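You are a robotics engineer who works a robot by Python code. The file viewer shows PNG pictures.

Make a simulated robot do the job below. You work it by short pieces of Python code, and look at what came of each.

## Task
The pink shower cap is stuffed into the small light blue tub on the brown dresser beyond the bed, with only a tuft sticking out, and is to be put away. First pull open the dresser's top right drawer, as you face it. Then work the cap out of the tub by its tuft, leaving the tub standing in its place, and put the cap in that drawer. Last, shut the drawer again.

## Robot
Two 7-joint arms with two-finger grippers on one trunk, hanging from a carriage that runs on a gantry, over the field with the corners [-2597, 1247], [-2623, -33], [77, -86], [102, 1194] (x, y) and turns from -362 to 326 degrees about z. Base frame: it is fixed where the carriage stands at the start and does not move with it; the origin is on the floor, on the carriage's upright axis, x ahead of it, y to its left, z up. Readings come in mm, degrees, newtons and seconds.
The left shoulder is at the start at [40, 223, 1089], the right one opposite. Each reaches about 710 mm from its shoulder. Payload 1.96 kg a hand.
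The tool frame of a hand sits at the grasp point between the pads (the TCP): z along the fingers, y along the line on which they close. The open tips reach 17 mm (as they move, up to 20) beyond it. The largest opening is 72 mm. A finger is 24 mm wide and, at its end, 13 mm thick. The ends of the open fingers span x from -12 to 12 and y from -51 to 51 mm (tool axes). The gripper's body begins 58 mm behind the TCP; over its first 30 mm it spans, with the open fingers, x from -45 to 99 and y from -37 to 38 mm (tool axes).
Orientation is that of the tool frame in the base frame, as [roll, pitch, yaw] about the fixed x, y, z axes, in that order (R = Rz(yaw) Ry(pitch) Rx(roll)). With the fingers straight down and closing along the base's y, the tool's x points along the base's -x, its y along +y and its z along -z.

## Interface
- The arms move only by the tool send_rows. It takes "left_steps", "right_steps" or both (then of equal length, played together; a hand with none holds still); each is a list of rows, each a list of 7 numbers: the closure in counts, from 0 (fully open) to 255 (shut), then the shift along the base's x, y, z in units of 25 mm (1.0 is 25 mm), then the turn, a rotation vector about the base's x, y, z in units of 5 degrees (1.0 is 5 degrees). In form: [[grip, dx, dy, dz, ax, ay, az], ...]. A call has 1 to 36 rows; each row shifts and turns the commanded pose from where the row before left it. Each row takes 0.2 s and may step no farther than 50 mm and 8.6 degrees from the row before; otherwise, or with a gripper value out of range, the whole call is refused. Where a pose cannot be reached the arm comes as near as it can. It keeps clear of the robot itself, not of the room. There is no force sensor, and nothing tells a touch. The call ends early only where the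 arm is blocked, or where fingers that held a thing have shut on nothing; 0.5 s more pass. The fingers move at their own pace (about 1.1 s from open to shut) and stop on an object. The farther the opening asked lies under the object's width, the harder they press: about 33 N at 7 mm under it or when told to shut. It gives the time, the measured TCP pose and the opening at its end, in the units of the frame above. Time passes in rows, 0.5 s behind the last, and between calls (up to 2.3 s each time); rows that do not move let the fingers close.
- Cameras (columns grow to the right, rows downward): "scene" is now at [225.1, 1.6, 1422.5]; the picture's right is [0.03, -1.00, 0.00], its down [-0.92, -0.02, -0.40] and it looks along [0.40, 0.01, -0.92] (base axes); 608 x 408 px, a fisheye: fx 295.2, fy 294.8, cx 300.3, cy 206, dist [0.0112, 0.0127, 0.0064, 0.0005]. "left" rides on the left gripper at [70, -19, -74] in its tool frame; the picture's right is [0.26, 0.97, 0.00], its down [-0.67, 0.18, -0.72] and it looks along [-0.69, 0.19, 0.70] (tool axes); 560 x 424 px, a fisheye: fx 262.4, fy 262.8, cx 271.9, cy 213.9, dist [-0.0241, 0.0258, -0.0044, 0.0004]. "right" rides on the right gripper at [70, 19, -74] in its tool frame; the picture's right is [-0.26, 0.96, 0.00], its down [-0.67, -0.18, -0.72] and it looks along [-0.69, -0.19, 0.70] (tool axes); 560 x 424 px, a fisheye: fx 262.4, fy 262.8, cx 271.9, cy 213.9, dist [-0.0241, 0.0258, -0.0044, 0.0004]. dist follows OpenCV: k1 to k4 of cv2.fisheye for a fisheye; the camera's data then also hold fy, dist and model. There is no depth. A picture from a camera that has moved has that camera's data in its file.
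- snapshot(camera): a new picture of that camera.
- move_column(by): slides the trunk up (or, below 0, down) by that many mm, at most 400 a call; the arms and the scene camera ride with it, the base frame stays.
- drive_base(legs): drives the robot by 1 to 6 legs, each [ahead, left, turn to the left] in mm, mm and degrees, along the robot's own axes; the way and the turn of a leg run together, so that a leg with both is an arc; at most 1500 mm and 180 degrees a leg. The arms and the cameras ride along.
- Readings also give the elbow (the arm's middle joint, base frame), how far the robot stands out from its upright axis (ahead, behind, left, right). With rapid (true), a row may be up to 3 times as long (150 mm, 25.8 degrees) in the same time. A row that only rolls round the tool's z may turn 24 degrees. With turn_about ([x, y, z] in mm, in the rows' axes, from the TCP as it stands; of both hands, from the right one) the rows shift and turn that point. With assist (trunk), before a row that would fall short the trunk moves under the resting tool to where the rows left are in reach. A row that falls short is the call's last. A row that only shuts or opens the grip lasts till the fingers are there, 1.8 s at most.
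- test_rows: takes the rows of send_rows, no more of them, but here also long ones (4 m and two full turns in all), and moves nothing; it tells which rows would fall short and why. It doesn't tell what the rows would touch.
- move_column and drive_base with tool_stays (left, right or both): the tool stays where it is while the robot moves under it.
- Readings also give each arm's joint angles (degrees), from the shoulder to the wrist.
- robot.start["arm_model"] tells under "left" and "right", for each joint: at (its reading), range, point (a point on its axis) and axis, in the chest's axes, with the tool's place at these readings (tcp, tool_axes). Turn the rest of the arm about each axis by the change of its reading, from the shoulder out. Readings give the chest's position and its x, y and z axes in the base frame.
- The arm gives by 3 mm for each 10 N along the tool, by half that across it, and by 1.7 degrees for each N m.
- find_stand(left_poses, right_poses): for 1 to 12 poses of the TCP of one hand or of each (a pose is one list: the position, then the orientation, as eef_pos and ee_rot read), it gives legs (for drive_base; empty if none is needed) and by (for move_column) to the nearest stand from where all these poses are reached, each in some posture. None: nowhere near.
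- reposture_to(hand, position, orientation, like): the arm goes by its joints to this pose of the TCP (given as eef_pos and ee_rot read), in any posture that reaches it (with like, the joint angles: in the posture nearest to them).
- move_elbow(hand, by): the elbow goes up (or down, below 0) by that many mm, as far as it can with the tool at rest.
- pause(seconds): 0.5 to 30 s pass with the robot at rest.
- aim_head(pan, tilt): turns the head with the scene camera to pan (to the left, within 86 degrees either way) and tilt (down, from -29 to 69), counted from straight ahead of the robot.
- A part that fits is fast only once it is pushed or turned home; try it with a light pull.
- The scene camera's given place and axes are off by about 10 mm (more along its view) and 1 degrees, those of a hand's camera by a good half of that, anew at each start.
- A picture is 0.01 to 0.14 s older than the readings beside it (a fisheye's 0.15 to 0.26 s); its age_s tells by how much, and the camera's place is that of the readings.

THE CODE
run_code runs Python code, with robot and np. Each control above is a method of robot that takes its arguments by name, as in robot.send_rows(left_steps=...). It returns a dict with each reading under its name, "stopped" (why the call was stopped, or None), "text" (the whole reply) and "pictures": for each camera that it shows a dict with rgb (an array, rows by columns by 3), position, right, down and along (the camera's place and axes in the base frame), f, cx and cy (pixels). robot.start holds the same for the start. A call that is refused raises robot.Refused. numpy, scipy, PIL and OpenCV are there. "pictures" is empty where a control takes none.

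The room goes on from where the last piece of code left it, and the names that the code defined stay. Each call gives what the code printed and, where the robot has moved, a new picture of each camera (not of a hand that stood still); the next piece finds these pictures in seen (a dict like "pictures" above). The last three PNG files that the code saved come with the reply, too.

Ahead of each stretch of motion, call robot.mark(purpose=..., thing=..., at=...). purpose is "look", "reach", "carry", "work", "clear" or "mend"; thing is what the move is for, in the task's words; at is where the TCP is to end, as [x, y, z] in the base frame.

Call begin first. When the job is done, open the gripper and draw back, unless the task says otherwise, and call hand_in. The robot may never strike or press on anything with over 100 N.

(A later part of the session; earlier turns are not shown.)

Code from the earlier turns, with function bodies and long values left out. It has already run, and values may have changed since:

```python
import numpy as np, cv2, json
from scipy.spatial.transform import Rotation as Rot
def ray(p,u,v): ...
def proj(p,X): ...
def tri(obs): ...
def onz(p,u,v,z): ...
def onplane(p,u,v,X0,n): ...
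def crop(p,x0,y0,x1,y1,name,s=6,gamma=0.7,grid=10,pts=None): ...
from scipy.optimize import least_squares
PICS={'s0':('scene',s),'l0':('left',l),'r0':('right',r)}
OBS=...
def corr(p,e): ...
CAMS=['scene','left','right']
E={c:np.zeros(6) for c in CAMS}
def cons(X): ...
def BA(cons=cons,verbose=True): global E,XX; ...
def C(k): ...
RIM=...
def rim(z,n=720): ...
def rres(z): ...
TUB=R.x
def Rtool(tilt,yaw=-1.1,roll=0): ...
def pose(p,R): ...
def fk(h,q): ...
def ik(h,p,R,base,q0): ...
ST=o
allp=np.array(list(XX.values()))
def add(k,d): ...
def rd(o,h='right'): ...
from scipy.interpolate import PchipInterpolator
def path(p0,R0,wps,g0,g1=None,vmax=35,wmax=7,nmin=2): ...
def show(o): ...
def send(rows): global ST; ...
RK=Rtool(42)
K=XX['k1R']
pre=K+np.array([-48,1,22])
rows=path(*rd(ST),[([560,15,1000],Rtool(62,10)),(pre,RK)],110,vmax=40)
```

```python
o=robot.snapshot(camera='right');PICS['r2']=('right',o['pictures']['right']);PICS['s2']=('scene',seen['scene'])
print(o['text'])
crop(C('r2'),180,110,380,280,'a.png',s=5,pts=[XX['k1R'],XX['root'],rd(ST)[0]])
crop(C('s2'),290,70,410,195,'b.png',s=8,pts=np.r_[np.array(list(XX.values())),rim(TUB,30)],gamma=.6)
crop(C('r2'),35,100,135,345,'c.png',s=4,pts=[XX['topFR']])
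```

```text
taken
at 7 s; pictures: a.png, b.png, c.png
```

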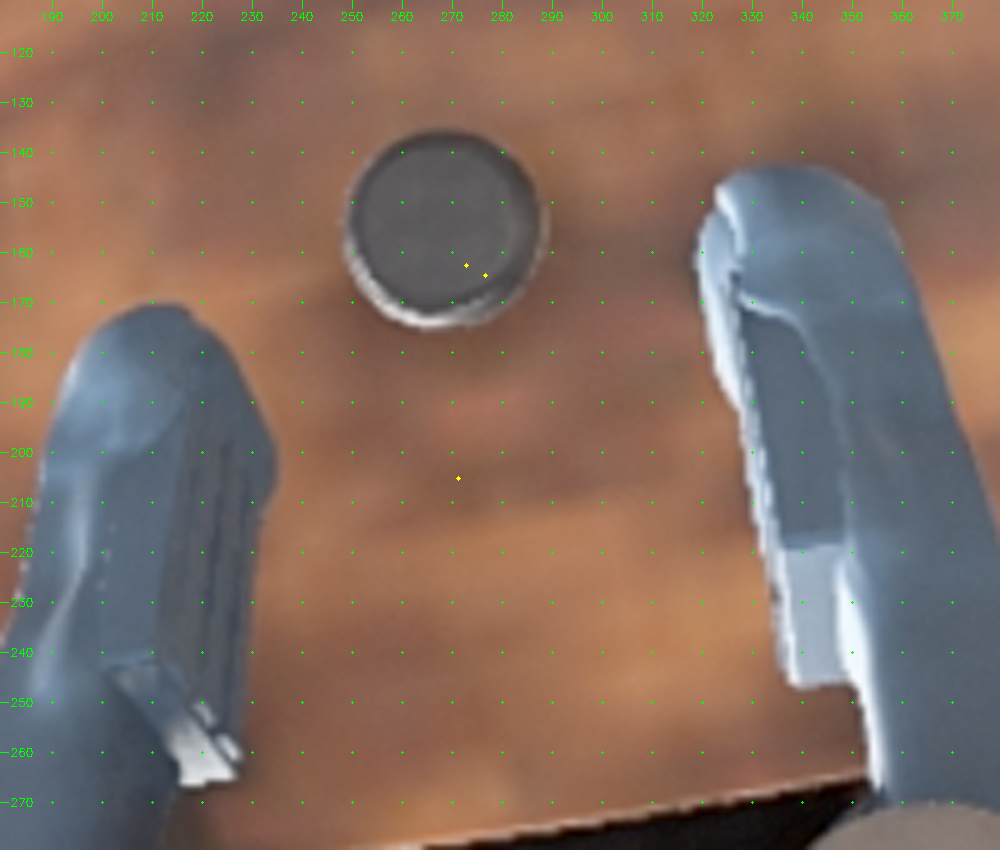

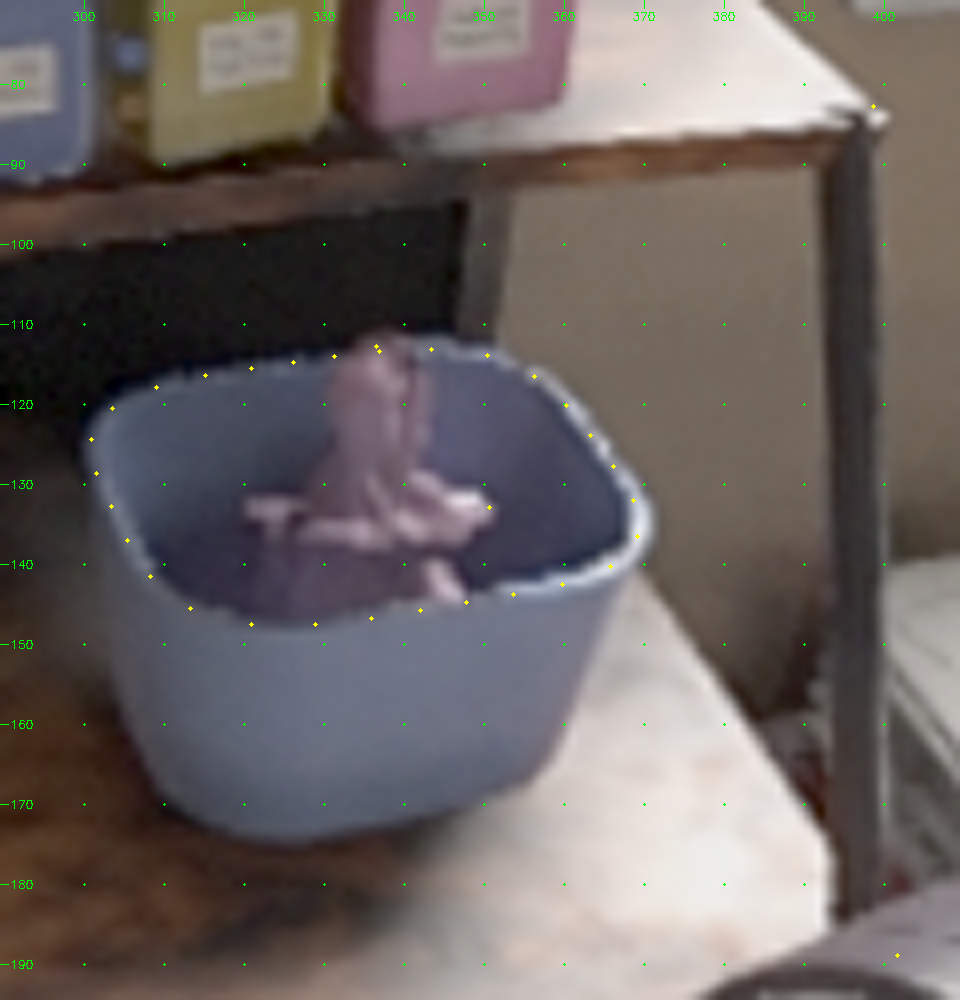

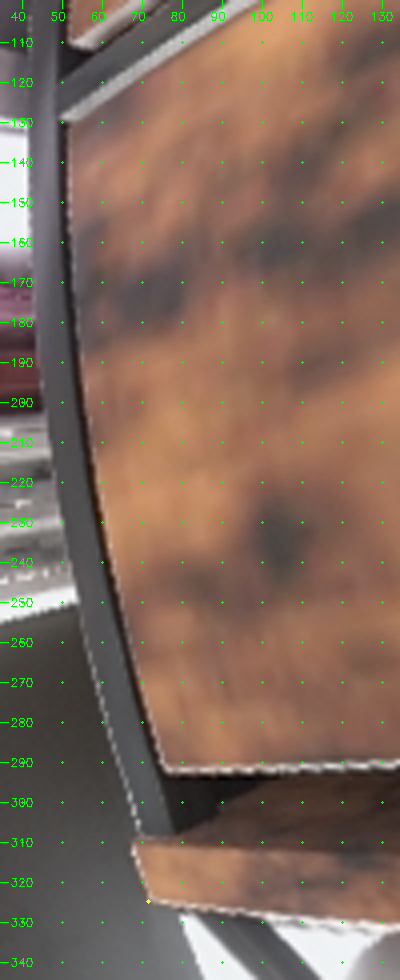

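```python
add('r2',{'k1R':(268.9,155.3),'topFR':(71.7,324.7)})
add('s2',{'spur':(351,133.3),'tuft':(337.3,112.7),'shelfFR':(400.5,84.2)})
BA()
K=XX['k1R'];c=C('r2')
print('diam',40.3/262.4*np.linalg.norm(K-c['position']))
print('drawer corners',[onplane(c,u,v,XX['root'],[1,-.019,0]) for u,v in[(75.5,292),(51,130),(550,226),(493,14)]])
```

```text
scene [ 0.85 -0.11 -0.11  2.19 -0.89 -1.83]
left [  0.36  -0.62   0.59   3.15  -4.08 -13.84]
right [-0.24  0.34 -0.12  1.07  0.15 -0.44]
topFR [ 689.7 -284.3  916.7] [1.7, 0.2, 0.5, 0.6, 0.2]
shelfFR [ 818.  -294.1 1142.2] [0.4, 0.4, 0.9, 1.5]
k1R [677.8 -16.7 798.1] [0.7, 0.3, 0.6, 0.4, 0.1]
k2R [680.7 -15.3 586.1] [0.4, 0.3, 0.3, 0.1, 0.3]
k3R [682.  -15.2 373.6] [0.2, 0.1, 0.3, 0.2, 0.1]
k4R [681.1 -14.2 162.1] [0.2, 0.1, 0.1, 0.3, 0.2]
k1L [688.2 500.4 798.7] [0.1, 0.2, 0.1, 0.2, 0.2]
k2L [690.6 501.6 586.1] [0.3, 0.2, 0.1, 0.1, 0.1]
k3L [691.2 503.  373. ] [0.4, 0.2, 0.2, 0.3, 0.2]
k4L [690.5 503.  163.5] [0.1, 0.2, 0.4, 0.3, 0.2]
fL [ 7.148e+02  7.612e+02 -6.000e-01] [0.1, 0.7, 0.9, 0.3, 0.3]
fM [705.6 244.9  -0.9] [0.1, 0.4, 0.6, 0.3, 0.6]
fR [ 696.4 -272.4   -0. ] [0.5, 0.4, 0.1, 0.2]
sq [713.  241.2 917.2] [0.3, 0.3, 0.2, 0.5, 0.1]
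spur [ 824.7 -189.  1008.2] [0.5, 0.5, 0.7, 0.3, 0.2]
tuft [ 845.2 -155.4 1060.4] [0.3, 0.6, 0.4, 0.3]
yel [ 508.6 -854.8   22.7] [0.0, 0.2, 0.2]
pink [  613.1 -1192.8   169.8] [0.5, 0.4, 0.4]
grn [ 566.7 -964.5  131.7] [0.3, 0.1, 0.2]
sock [  302.2 -1300.1    24.2] [0.9, 0.8]
root [691.5 -16.1 804.1] [0.2, 0.4, 0.4, 0.4]
diam 23.95758095531464
drawer corners [array([ 687.1, -245.4,  874.8]), array([ 687.1, -245.1,  698.9]), array([695.7, 205.3, 886.6]), array([695.6, 201.1, 698.6])]
at 7 s; pictures: none, as the robot has not moved
```

```python
G=np.array([675,-16.7,800.])
robot.mark(purpose='reach',thing="knob of the dresser's top right drawer",at=G.tolist())
rows=path(*rd(ST),[(G,RK)],110,vmax=22)+[[110,0,0,0,0,0,0],[255,0,0,0,0,0,0]]
o=send(rows)
```

```text
stopped None t 8.9 pos [672.9 -20.3 800.8] tilt 42.1 yaw -1.3 gap 18.9 q [113.1, 13.0, 9.3, 96.2, 26.3, 30.0, 15.2] elbow [454.1, -74.1, 1163.8] chest [77.7, 56.0, 1089.1]
at 9 s; pictures: scene, right
```

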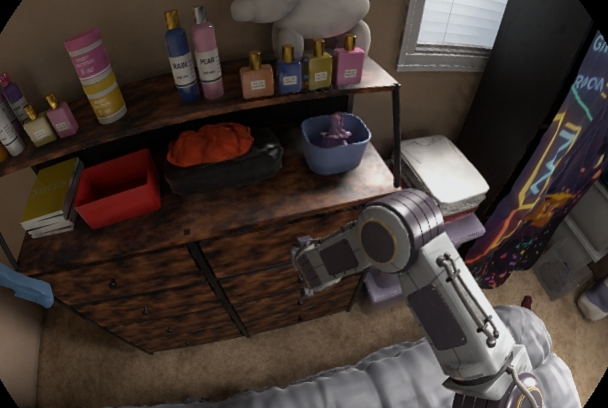

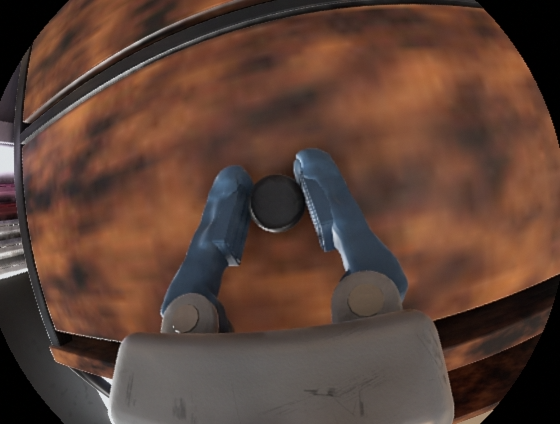

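```python
p,R=rd(ST);GK=p.copy()
N=np.array([np.cos(np.radians(-1.1)),np.sin(np.radians(-1.1)),0])
end=p-200*N+[0,1.5,0]
robot.mark(purpose='work',thing="the dresser's top right drawer",at=end.tolist())
rows=path(p,R,[(end,R)],255,vmax=18)
o=send(rows)
```

```text
stopped None t 12.3 pos [477.1 -16.2 801.2] tilt 41.9 yaw -1.9 gap 18.9 q [106.4, -14.2, 22.9, 134.1, 76.0, 41.7, 89.2] elbow [402.5, 43.2, 1135.3] chest [78.7, 54.8, 1088.0]
at 12 s; pictures: scene, right
```

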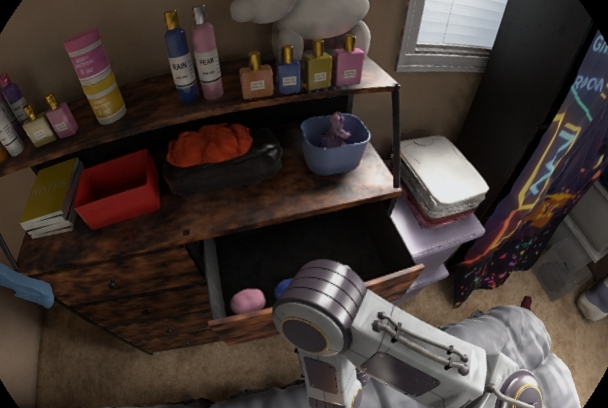

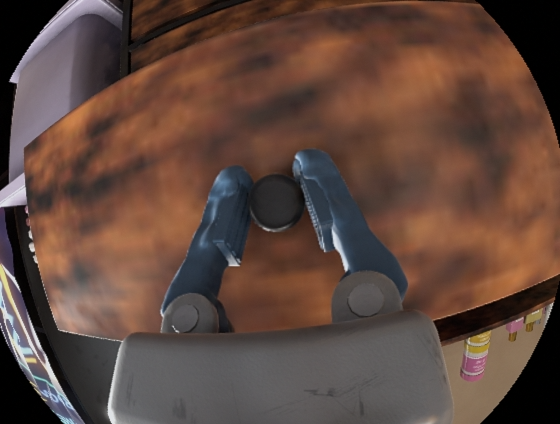

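```python
p,R=rd(ST);KOPEN=p.copy()
RT=Rtool(28,-1.1)
pre=np.array([765,-154,1080.])
rows=[[90,0,0,0,0,0,0]]+path(p,R,[(p+[-12,0,30],Rtool(47,-2)),([470,-35,930],Rtool(52,-2)),([590,-110,1050],Rtool(42,-2)),(pre,RT)],90,vmax=36)
for rr in rows[6:]: rr[0]=25
t=robot.test_rows(right_steps=rows)['text'];print(len(rows),t)
if t.startswith('every row'):
    robot.mark(purpose='clear',thing="knob of the dresser's top right drawer",at=p.tolist())
    send(rows[:1])
    robot.mark(purpose='reach',thing="tuft of the pink shower cap",at=pre.tolist())
    send(rows[1:])
```

```text
18 right hand would fall short: row 4, 5, 6, 7, 8 (row 4: joint 4, 5 at its end (1 is at the shoulder); short by 24.0 mm and 2.0 degrees; another posture of the arm reaches the last pose; with assist the robot looks for a place from which the rows are in reach)
at 12 s; pictures: scene
```

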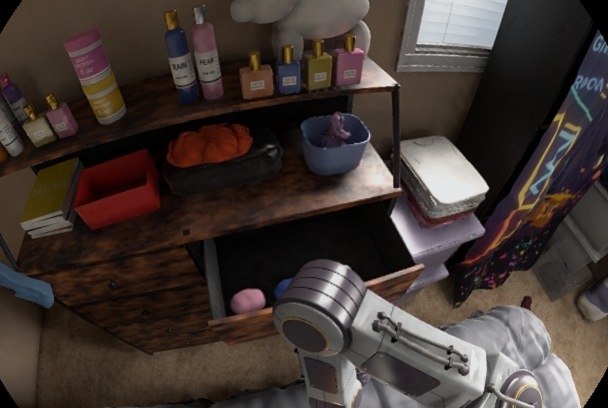

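```python
rows=[[90,0,0,0,0,0,0]]+path(p,R,[(p+[-8,0,25],Rtool(55,-2)),([472,-12,905],Rtool(73,-2)),([545,-45,970],Rtool(64,-2)),([670,-125,1055],Rtool(42,-2)),(pre,RT)],90,vmax=36,wmax=6.8)
for rr in rows[7:]: rr[0]=25
t=robot.test_rows(right_steps=rows)['text'];print(len(rows),t)
if t.startswith('every row'):
    robot.mark(purpose='clear',thing="knob of the dresser's top right drawer",at=p.tolist())
    send(rows[:1])
    robot.mark(purpose='reach',thing="tuft of the pink shower cap",at=pre.tolist())
    send(rows[1:])
```

```text
19 every row is in reach
stopped None t 13.2 pos [474.7 -12.5 799.6] tilt 41.9 yaw -1.2 gap 46.7 q [106.2, -14.6, 22.8, 134.0, 76.1, 41.9, 89.3] elbow [399.4, 46.1, 1132.4] chest [79.0, 54.9, 1088.2]
stopped None t 17.3 pos [ 762.2 -152.9 1081.5] tilt 28.3 yaw -0.7 gap 64.8 q [156.1, 45.8, 10.8, 90.8, 31.7, 12.1, -32.1] elbow [377.1, -251.2, 1246.9] chest [79.1, 54.9, 1087.9]
at 17 s; pictures: scene, right
```

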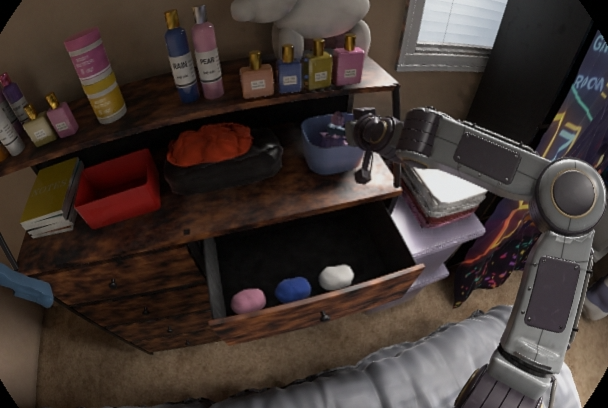

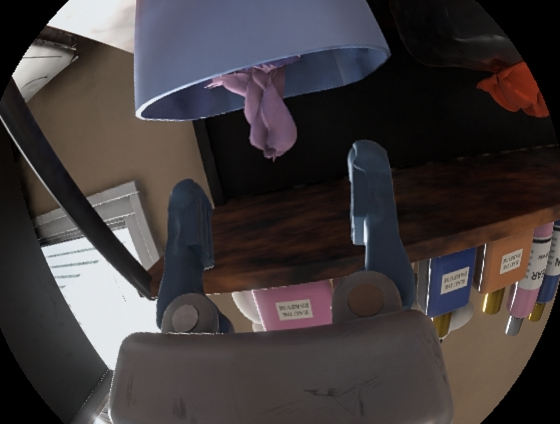

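```python
PICS['r3']=('right',robot.snapshot(camera='right')['pictures']['right']);PICS['s3']=('scene',seen['scene'])
allp=np.array(list(XX.values()))
crop(C('r3'),125,25,400,180,'a.png',s=5,pts=np.r_[allp,rim(TUB,40)],gamma=.6)
crop(C('r3'),120,120,560,330,'b.png',s=3,pts=allp,gamma=.5,grid=20)
crop(C('s3'),190,90,440,355,'c.png',s=4,pts=allp,gamma=.45)
```

```text
at 17 s; pictures: a.png, b.png, c.png
```

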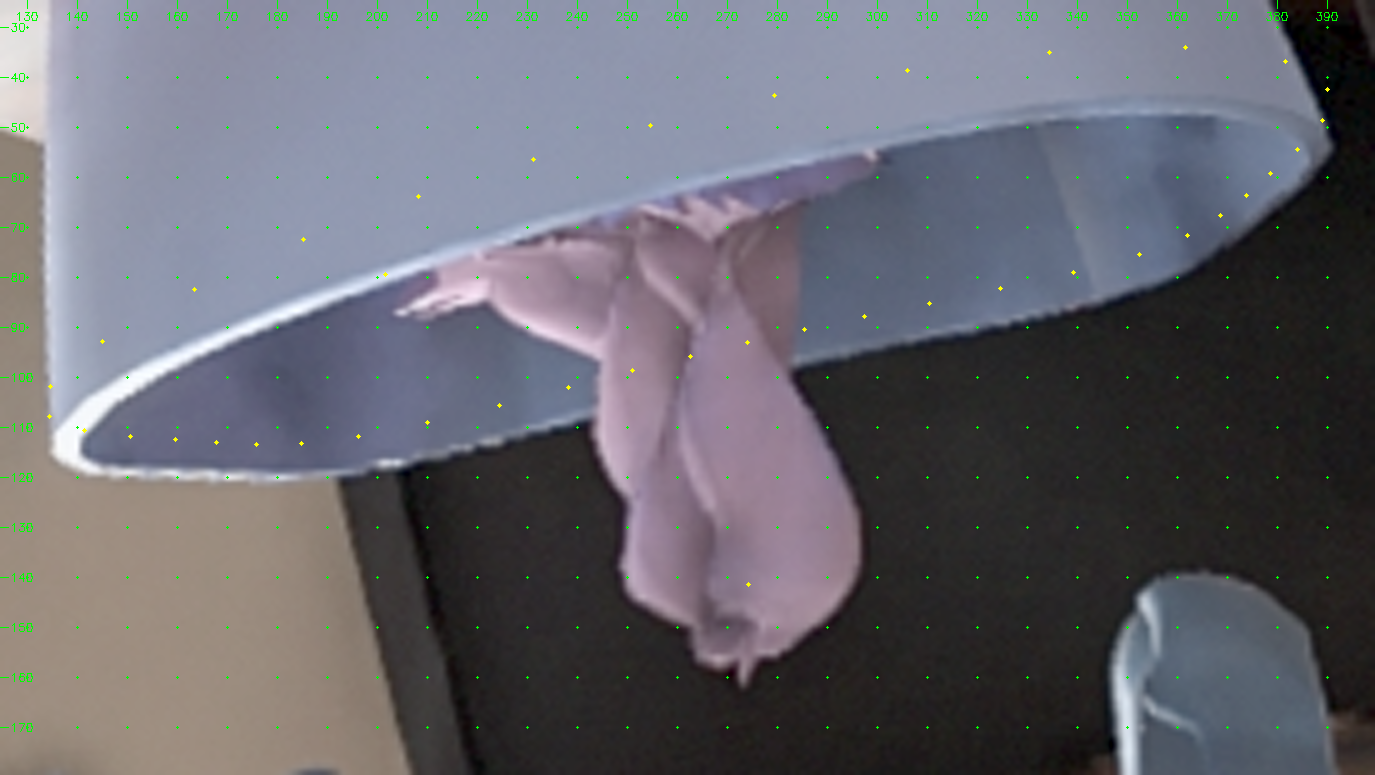

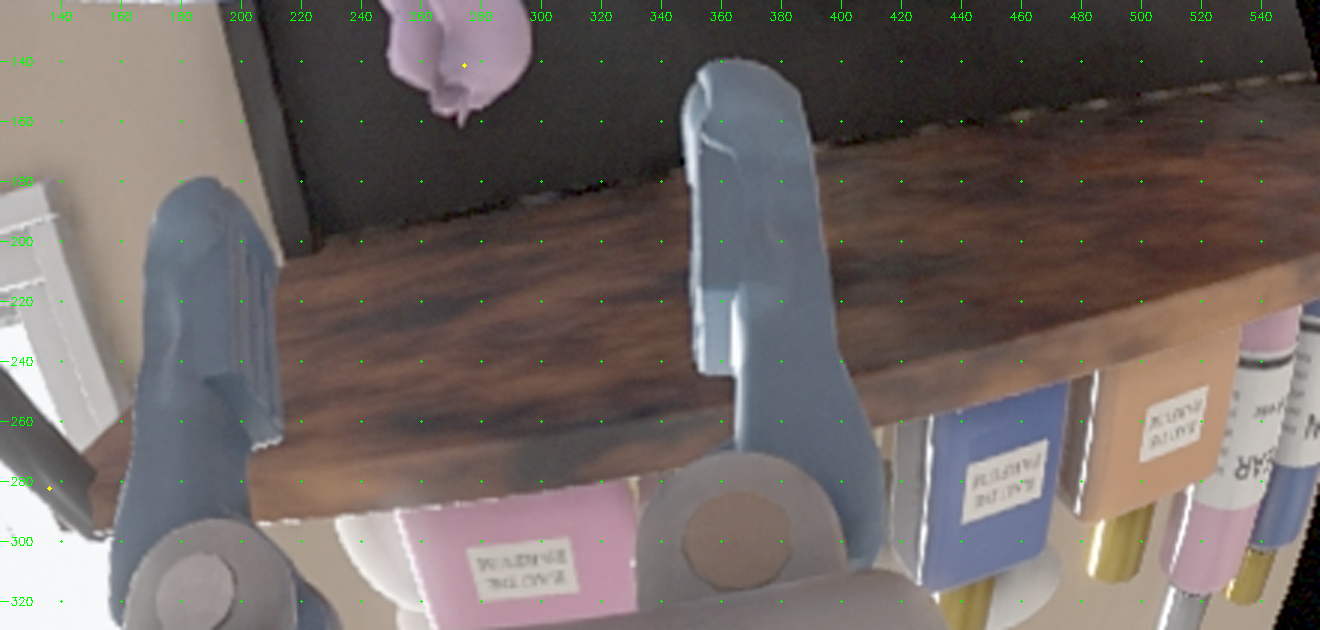

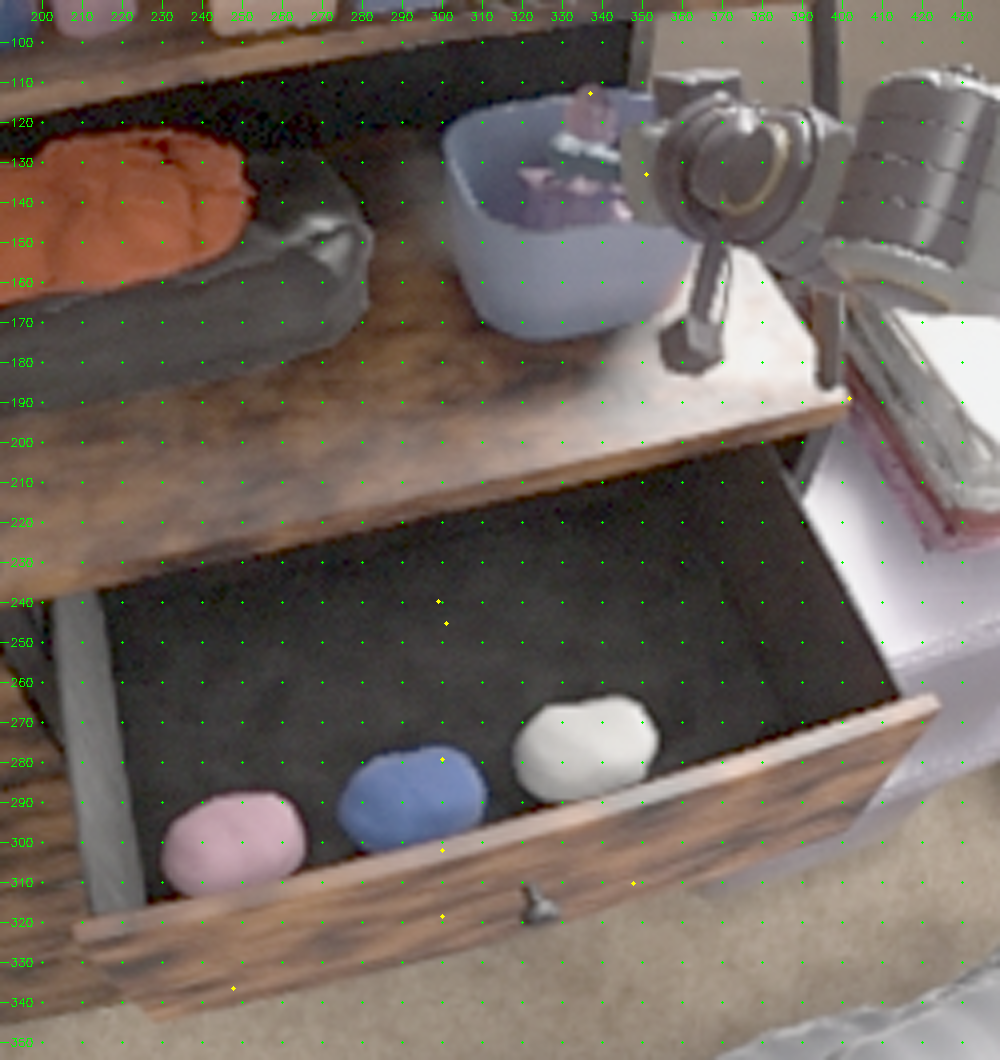

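```python
OBS['tuft']=[('s0',375,28),('l0',102.5,263.7),('r1',116.5,256.3),('s2',337.7,111.5),('r3',271,156.5)]
add('r3',{'spur':(204,87)})
OBS['spurL']=[('s0',356,47),('r1',144.5,233.5),('s2',320,132.5),('r3',301,56)]
OBS['spurF']=[('s0',379,58.5),('r1',121,212.5),('s2',345.3,142),('r0',328.5,265),('l0',106.5,230.5)]
BA(verbose=False)
for c_ in CAMS:print(c_,E[c_].round(2))
for n in('tuft','spur','spurL','spurF','shelfFR','topFR','k1R'):print(n,XX[n].round(1),[round(float(np.linalg.norm(proj(C(k),XX[n])[0]-[u,v])),1) for k,u,v in OBS[n]])
RIM['r3']=[(137,114),(145,105),(160,96),(180,87.5),(210,77),(240,68.5),(270,60.5),(300,53.5),(330,48),(360,46),(380,49),(388,55),(380,65),(365,77),(345,84),(320,90),(290,96.5),(235,109.5),(205,117),(180,119.5),(155,119)]
RIM['s2']=[(301,125),(305,119),(315,115.5),(328,113.3),(345,112.3),(354,115),(361,120),(367,128),(369.5,135),(365,140.5),(352,144),(335,146.5),(320,146.5),(311,143),(305,136)]
R_=least_squares(rres,TUB,loss='soft_l1');TUB=R_.x;print('tub',TUB.round(1),np.std(R_.fun))
T=np.array([-N[1],N[0],0])
def edge(obs,x0):
    def f(z):
        A=np.array([z[0],-155,z[1]]);o=[]
        for k,u,v in obs:
            oo,rr=ray(C(k),u,v);n=np.cross(rr,T);o.append((A-oo)@n/np.linalg.norm(n))
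        return o
    o=least_squares(f,x0);return o.x.round(1),o.fun.round(1)
print('shelf top',edge([('r3',210,293.5),('r3',260,288),('r3',320,279),('r3',430,258),('r3',470,247),('s2',300,93),('s2',350,87.7),('s2',385,85.5),('s0',410,9),('r1',60,275),('r1',90,284)],[820,1140]))
print('shelf low',edge([('r3',210,272),('r3',430,238),('r3',480,227),('s2',300,100),('s2',350,94),('s2',385,91),('s0',360,8.7),('s0',410,14),('r1',60,269),('r1',90,278.5)],[820,1120]))
c=C('r3')
print([onplane(c,u,v,XX['tuft'],N).tolist() for u,v in[(243.5,110),(284,98),(249,138),(297,131),(273,162),(285,67),(263,152),(284,154)]])
c=C('s3')
print('drawer front top',[onplane(c,u,v,[498,-14,0],N).tolist() for u,v in[(208,324),(424,266)]],'knob',onz(c,324.5,317.5,798))
print('socks',[onz(c,u,v,735).tolist() for u,v in[(248,301),(293,289),(336,276)]])
print('floor right edge',[onplane(c,u,v,[600,-230,0],T).tolist() for u,v in[(370,232),(386,267),(383,202),(414,263)]])
```

```text
scene [ 0.95 -0.11 -0.11  3.    0.9  -4.18]
left [  0.21  -0.65   0.55   3.73  -5.64 -17.62]
right [-0.4   0.31 -0.18  1.45 -1.25 -4.1 ]
tuft [ 840.  -157.5 1067.9] [1.4, 1.7, 1.4, 0.8, 1.5]
spur [ 819.9 -187.2 1012.6] [0.6, 0.9, 0.7, 0.3, 0.4, 0.6]
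spurL [ 854.1 -122.2  999.8] [1.0, 1.1, 1.1, 0.1]
spurF [ 825.9 -175.7  984.9] [1.1, 1.8, 1.3, 2.2, 0.8]
shelfFR [ 814.7 -294.2 1145. ] [0.3, 0.3, 1.0, 1.5]
topFR [ 687.9 -285.7  917.4] [2.1, 0.4, 0.9, 0.5, 0.5]
k1R [678.1 -16.4 796.5] [0.6, 0.8, 1.1, 0.5, 0.4]
tub [ 836.5 -152.  1021.8   66.4   78.6   -1.1    3.5] 1.8681465074028467
shelf top (array([ 804.3, 1147.4]), array([-0.4,  0. ,  0.4, -0.6, -0.4, -2.8, -2.1, -0.8,  0.5,  3.3,  2.3]))
shelf low (array([ 805.6, 1133.4]), array([ 2. , -0.4, -1.4,  0.1,  0.1,  0.2,  1.9, -0.7,  0.2, -2. ]))
[[839.8, -169.7, 1032.2], [840.4, -140.9, 1030.6], [839.8, -170.5, 1052.3], [840.4, -137.3, 1054.8], [840.0, -158.0, 1072.3], [840.5, -135.2, 1009.2], [839.9, -163.2, 1064.0], [840.2, -149.4, 1068.5]]
drawer front top [[502.7, 228.8, 876.8], [493.4, -253.0, 874.9]] knob [477.7 -12.2 798. ]
socks [[590.6, 149.1, 735.0], [592.3, 29.6, 735.0], [594.8, -89.2, 735.0]]
floor right edge [[692.9, -231.8, 742.5], [575.4, -229.5, 737.2], [680.6, -231.5, 893.2], [505.4, -228.2, 884.0]]
at 17 s; pictures: none, as the robot has not moved
```

```python
GT=np.array([841,-154,1046.]);RT=Rtool(25,-1.1)
robot.mark(purpose='reach',thing="tuft of the pink shower cap",at=GT.tolist())
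rows=path(*rd(ST),[(GT,RT)],25,vmax=22)
o=send(rows)
PICS['r4']=('right',robot.snapshot(camera='right')['pictures']['right'])
crop(C('r4'),120,60,460,340,'a.png',s=3,pts=[rd(ST)[0],XX['tuft']],gamma=.6,grid=20)
crop(corr(o['pictures']['scene'],E['scene']),280,70,410,195,'b.png',s=7,gamma=.6)
```

```text
stopped None t 19.0 pos [ 841.1 -152.5 1042.2] tilt 25.0 yaw -1.0 gap 64.8 q [131.2, 40.4, 15.8, 65.1, 18.8, 7.5, -31.4] elbow [430.6, -204.4, 1198.9] chest [79.0, 54.8, 1087.9]
Traceback (most recent call last):
  File "code22", line 8, in <module>
    crop(corr(o['pictures']['scene'],E['scene']),280,70,410,195,'b.png',s=7,gamma=.6)
              ~~~~~~~~~~~~~^^^^^^^^^
KeyError: 'scene'
at 19 s; pictures: scene, right, a.png
```

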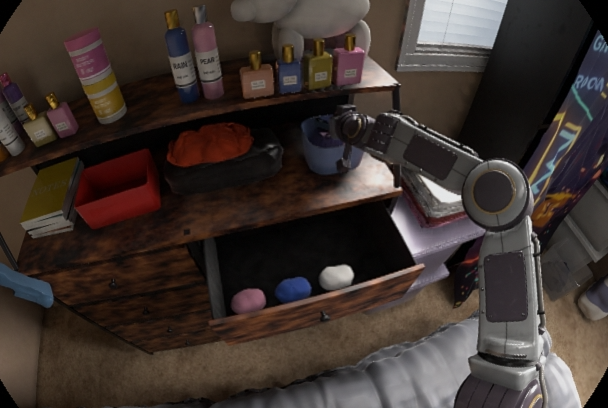

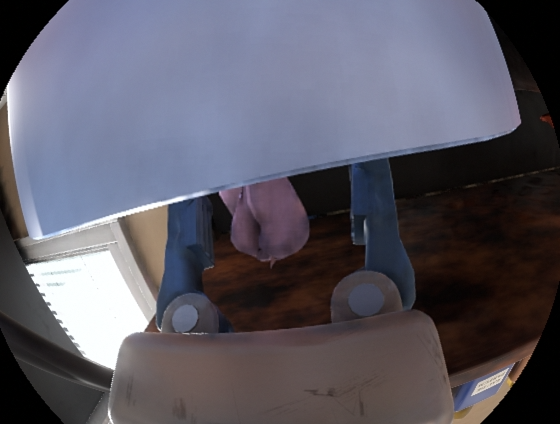

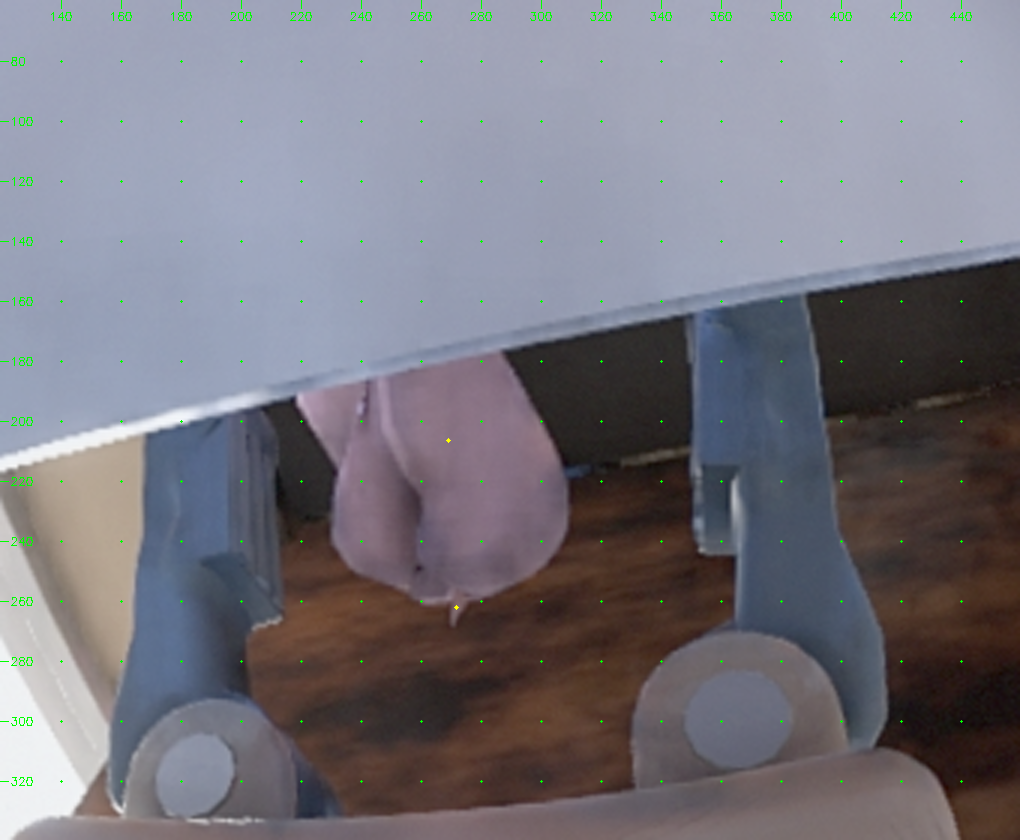

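```python
tip=tri([(C('r3'),273.3,162),(C('r4'),271,268)]);print(tip)
mid=tri([(C('r3'),273,134.5),(C('r4'),269.5,232)]);print(mid)
def snap(k):
    PICS['s'+k]=('scene',robot.snapshot(camera='scene')['pictures']['scene']);PICS['r'+k]=('right',robot.snapshot(camera='right')['pictures']['right'])
snap('4')
crop(C('s4'),280,70,410,195,'a.png',s=7,gamma=.6,pts=rim(TUB,30))
if abs(mid[0][0]-841)<10:
    robot.mark(purpose='reach',thing="tuft of the pink shower cap",at=rd(ST)[0].tolist())
    send([[255,0,0,0,0,0,0]])
    snap('5');crop(C('r5'),120,60,460,340,'b.png',s=3,pts=[rd(ST)[0]],gamma=.6,grid=20)
    pG,RG=rd(ST)
    if ST['right_finger_gap']>2:
        end=pG+[-6,0,30]
        robot.mark(purpose='work',thing="pink shower cap, out of the tub",at=end.tolist())
        send(path(pG,RG,[(end,Rtool(22))],255,vmax=8))
        snap('6');crop(C('s6'),280,70,410,195,'c.png',s=7,gamma=.6,pts=rim(TUB,30))
```

```text
(array([ 842.3, -158.7, 1072.5]), [0.5, 0.5])
(array([ 840.8, -154.4, 1053.5]), [0.6, 0.6])
stopped None t 21.7 pos [ 841.1 -152.3 1041.9] tilt 25.1 yaw -1.0 gap 21.4 q [131.2, 40.4, 15.8, 65.1, 18.8, 7.5, -31.4] elbow [430.6, -204.4, 1198.9] chest [79.0, 54.8, 1087.8]
stopped None t 23.7 pos [ 835.1 -153.1 1073.2] tilt 21.9 yaw -1.4 gap 20.2 q [136.8, 40.9, 14.6, 69.2, 19.5, 10.1, -32.2] elbow [423.1, -214.1, 1215.9] chest [79.0, 54.8, 1087.8]
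at 24 s; pictures: scene, right, a.png, b.png, c.png
```

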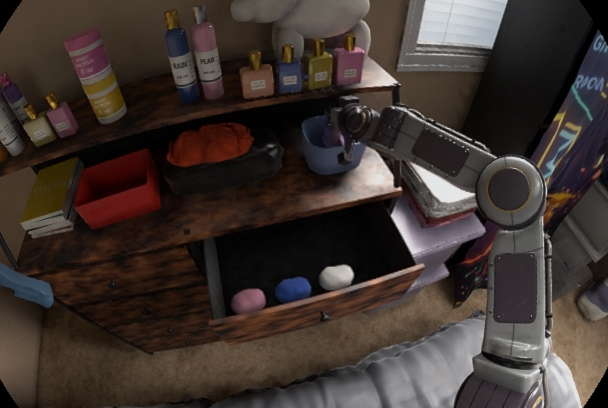

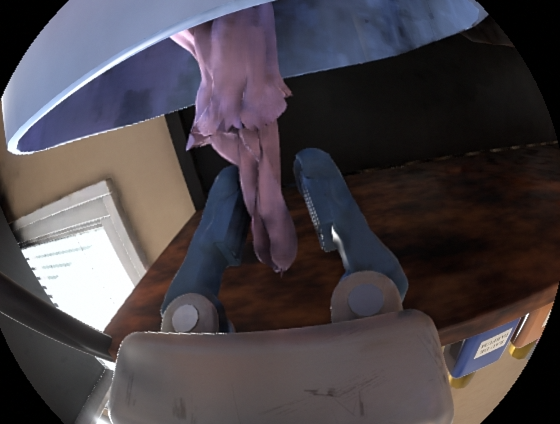

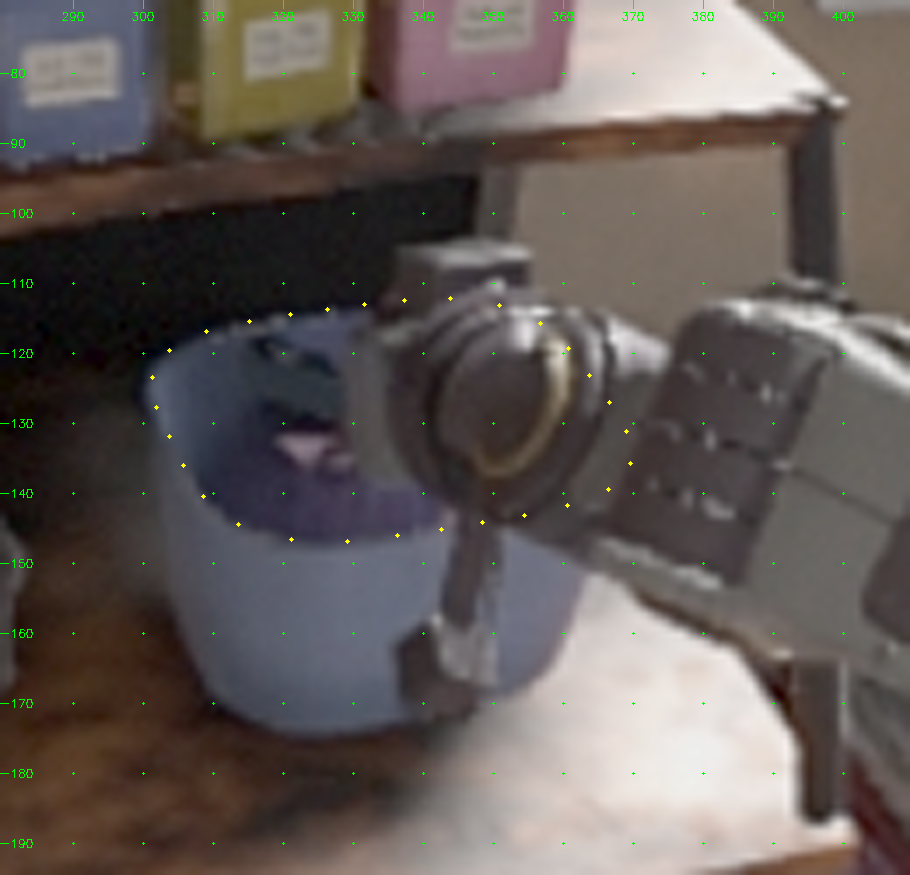

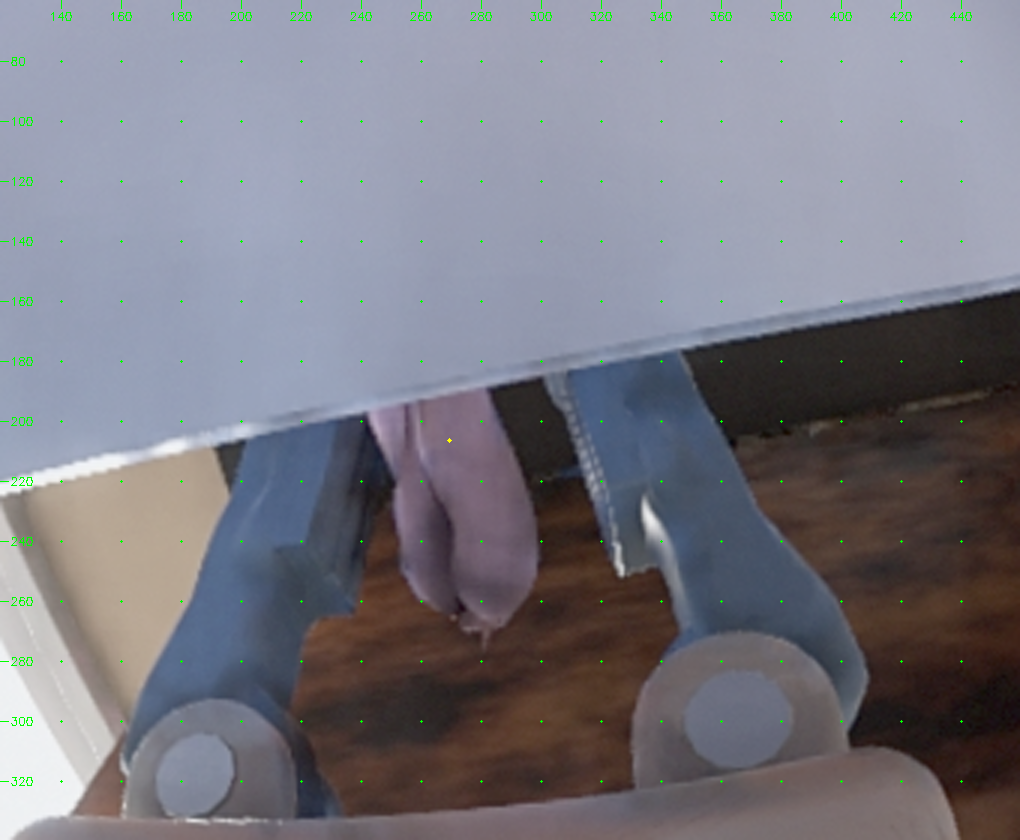

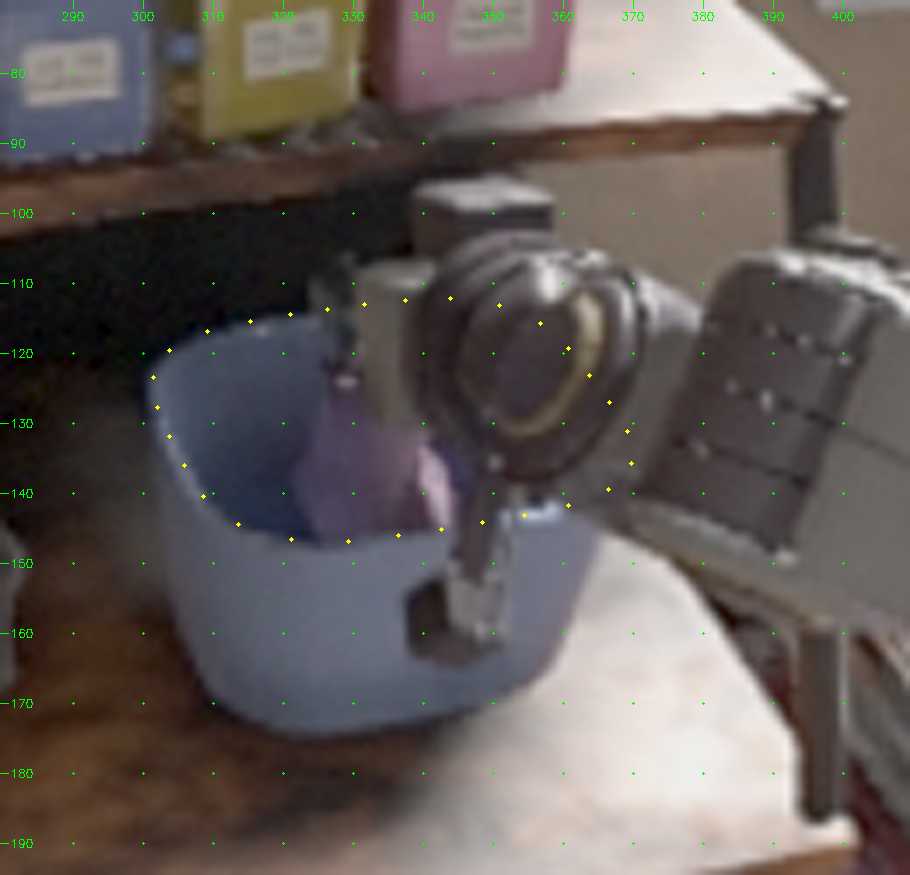

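```python
end=np.array([803,-152.5,1096.])
robot.mark(purpose='work',thing="pink shower cap, out of the tub",at=end.tolist())
rows=path(*rd(ST),[(end,Rtool(4))],255,vmax=9,wmax=4)
t=robot.test_rows(right_steps=rows)['text'];print(t)
if t.startswith('every'):
    send(rows)
    snap('7');crop(C('s7'),280,70,410,195,'c.png',s=7,gamma=.6,pts=rim(TUB,30))
    crop(C('r7'),0,0,560,340,'b.png',s=2,pts=np.r_[[rd(ST)[0]],rim(TUB,40)],gamma=.6,grid=20)
```

```text
every row is in reach
stopped None t 25.6 pos [ 803.7 -153.  1096.3] tilt 4.1 yaw -1.0 gap 20.2 q [145.6, 48.4, 8.5, 87.8, 5.2, 36.6, -40.6] elbow [401.2, -252.4, 1218.3] chest [79.0, 54.8, 1088.5]
at 26 s; pictures: scene, right, c.png, b.png
```

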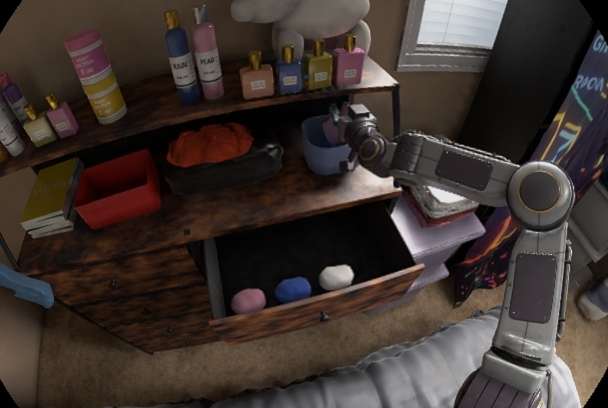

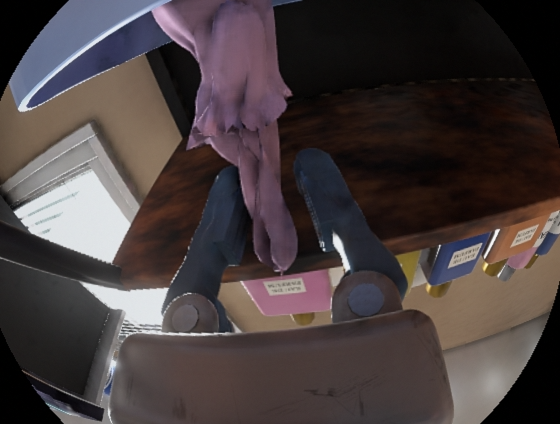

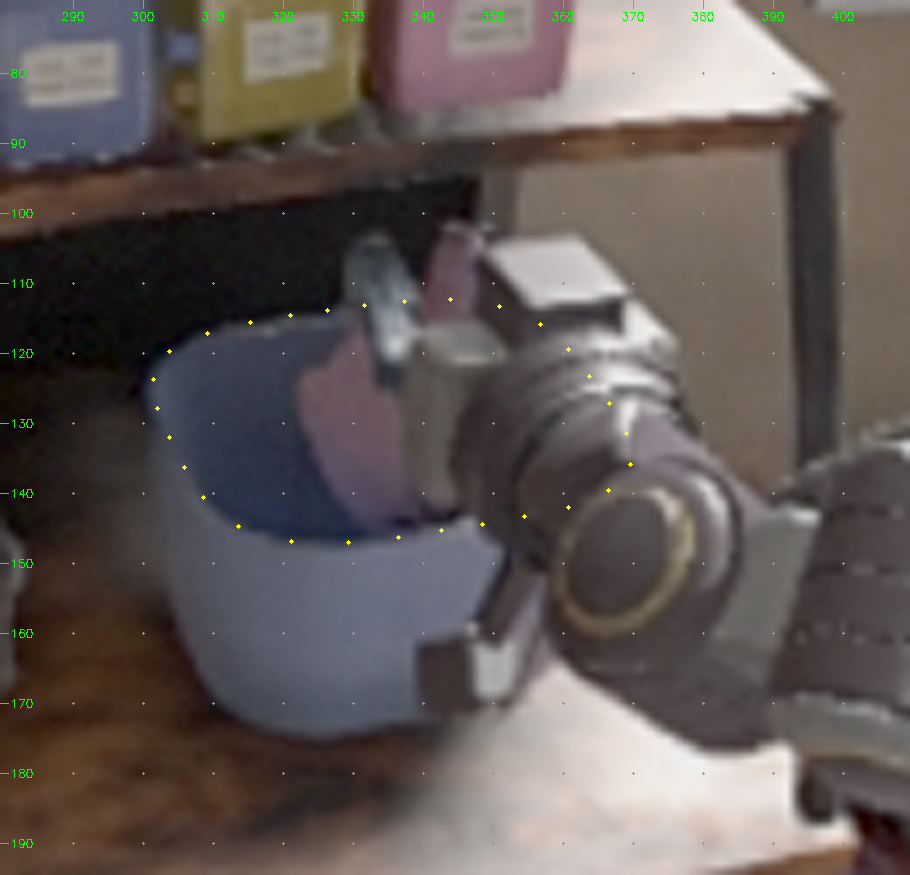

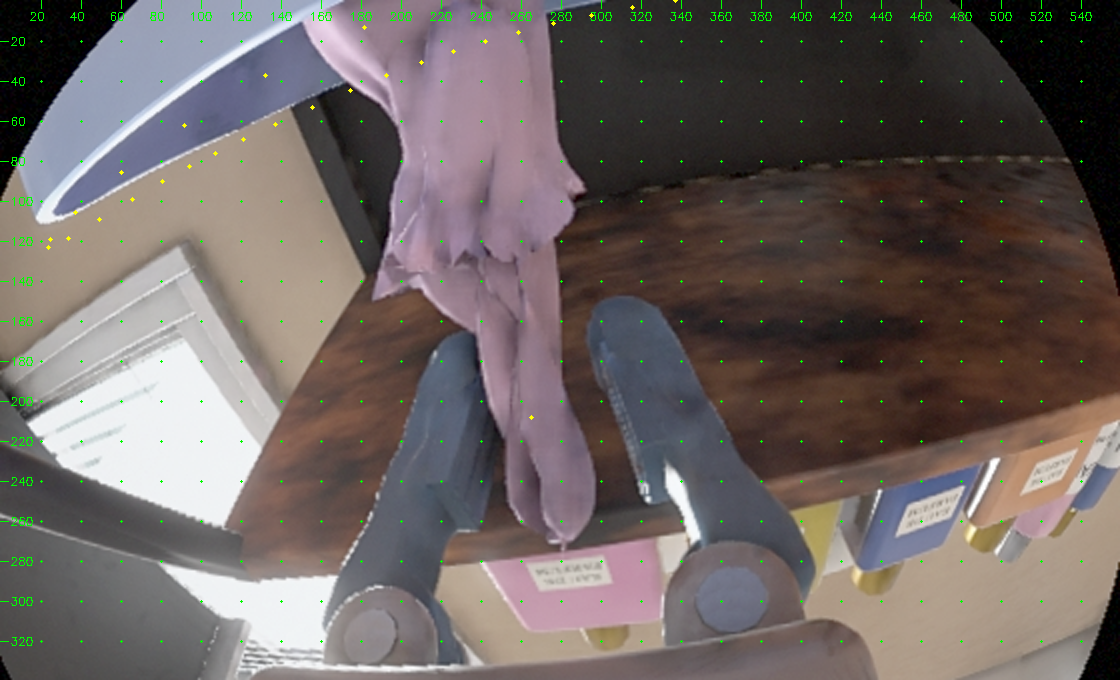

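```python
p,R=rd(ST)
print('spurL',tri([(C('r7'),292,95),(C('s7'),322,124)]))
for y in(-135,-150):print([onplane(C('s7'),u,v,[0,y,0],[0,1,0]).tolist() for u,v in[(322,124),(324,133),(328,140),(332,144),(338,144)]])
print('tip',tri([(C('r7'),281,275),(C('s7'),345.5,101.5)]))
capW=np.array([[826,1072],[858,1072],[858,1025],[885,1007],[885,935],[870,921],[812,921],[800,935],[800,1015],[826,1025]])
cap=RG.inv().apply(np.c_[capW[:,0],np.full(len(capW),pG[1]),capW[:,1]]-pG)
hand=np.array([[0,0,20],[9,0,16],[12,0,8],[12,0,-58],[25,0,-58],[25,0,-88],[56,0,-88],[84,0,-58],[100,0,-75],[100,0,-130],[-45,0,-130],[-45,0,-58],[-12,0,-58],[-12,0,8],[-9,0,16]],float)
def clear(p,R):
    o=[]
    for poly in(cap,hand):
        W=(R.apply(poly)+p)[:,[0,2]].astype(np.float32)
        o.append([round(-cv2.pointPolygonTest(W,pt,True)) for pt in[(772,1021),(900,1021),(805,1132),(805,1147)]])
    return o
def play(p,R,rows):
    out=[]
    for r_ in rows:
        p=p+25*np.array(r_[1:4]);R=Rot.from_rotvec(np.radians(5*np.array(r_[4:])))*R;out.append((p,R))
    return out
print(clear(p,R))
rows=path(p,R,[([775,-152,1104],Rtool(-10)),([748,-151.5,1116],Rtool(-19)),([718,-151,1142],Rtool(-20)),([685,-150,1160],Rtool(-16))],255,vmax=12,wmax=4)
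for pp,RR in play(p,R,rows):print(pp.round(),clear(pp,RR))
print(robot.test_rows(right_steps=rows)['text'])
```

```text
spurL (array([ 822.6, -122.1, 1054.1]), [11.3, 11.3])
[[882.9, -135.0, 1006.2], [865.5, -135.0, 989.7], [836.3, -135.0, 988.8], [810.1, -135.0, 996.3], [777.3, -135.0, 1022.0]]
[[920.6, -150.0, 977.9], [902.0, -150.0, 960.3], [870.9, -150.0, 959.4], [843.1, -150.0, 967.4], [808.1, -150.0, 994.7]]
tip (array([ 790.8, -150.9, 1124.7]), [2.2, 2.2])
[[15, 19, 3, 17], [32, 104, 24, 39]]
[ 801. -153. 1097.] [[15, 18, 1, 16], [33, 106, 24, 39]]
[ 796. -153. 1098.] [[14, 18, 6, 16], [34, 111, 22, 37]]
[ 789. -152. 1100.] [[12, 22, 13, 21], [36, 118, 22, 36]]
[ 780. -152. 1102.] [[10, 28, 20, 28], [39, 127, 21, 35]]
[ 771. -152. 1105.] [[9, 34, 26, 35], [42, 136, 25, 36]]
[ 761. -152. 1110.] [[8, 42, 21, 36], [45, 148, 30, 40]]
[ 750. -152. 1115.] [[8, 53, 12, 27], [50, 160, 38, 44]]
[ 741. -151. 1121.] [[7, 64, 9, 22], [58, 171, 45, 49]]
[ 733. -151. 1129.] [[7, 75, 10, 20], [66, 183, 54, 55]]
[ 724. -151. 1137.] [[11, 87, 10, 20], [76, 194, 63, 62]]
[ 715. -151. 1144.] [[17, 98, 11, 22], [86, 205, 72, 71]]
[ 706. -151. 1150.] [[22, 109, 15, 25], [98, 217, 83, 81]]
[ 695. -150. 1155.] [[30, 120, 21, 31], [112, 228, 94, 91]]
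[ 689. -150. 1158.] [[37, 128, 25, 35], [122, 235, 101, 99]]
[ 685. -150. 1160.] [[41, 132, 28, 38], [127, 239, 105, 102]]
every row is in reach
at 26 s; pictures: scene
```

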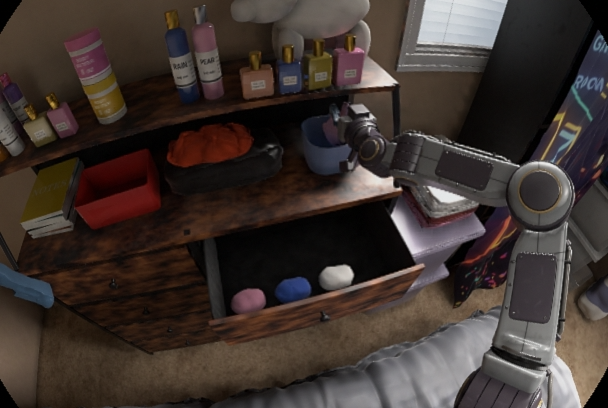

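```python
rows=path(p,R,[([775,-152,1106],Rtool(-10)),([748,-151.5,1120],Rtool(-19)),([718,-151,1144],Rtool(-20)),([690,-150,1152],Rtool(-16))],255,vmax=12,wmax=4)
robot.mark(purpose='work',thing="pink shower cap, out of the tub",at=[690,-150,1152])
send(rows)
snap('8');crop(C('s8'),280,50,430,195,'c.png',s=7,gamma=.6,pts=rim(TUB,30))
```

```text
stopped None t 28.9 pos [ 689.1 -148.6 1151.5] tilt -16.4 yaw -1.2 gap 20.2 q [163.6, 36.4, -24.0, 118.4, -42.7, 66.4, -60.9] elbow [352.9, -245.0, 1276.0] chest [77.9, 55.8, 1087.0]
at 29 s; pictures: scene, right, c.png
```

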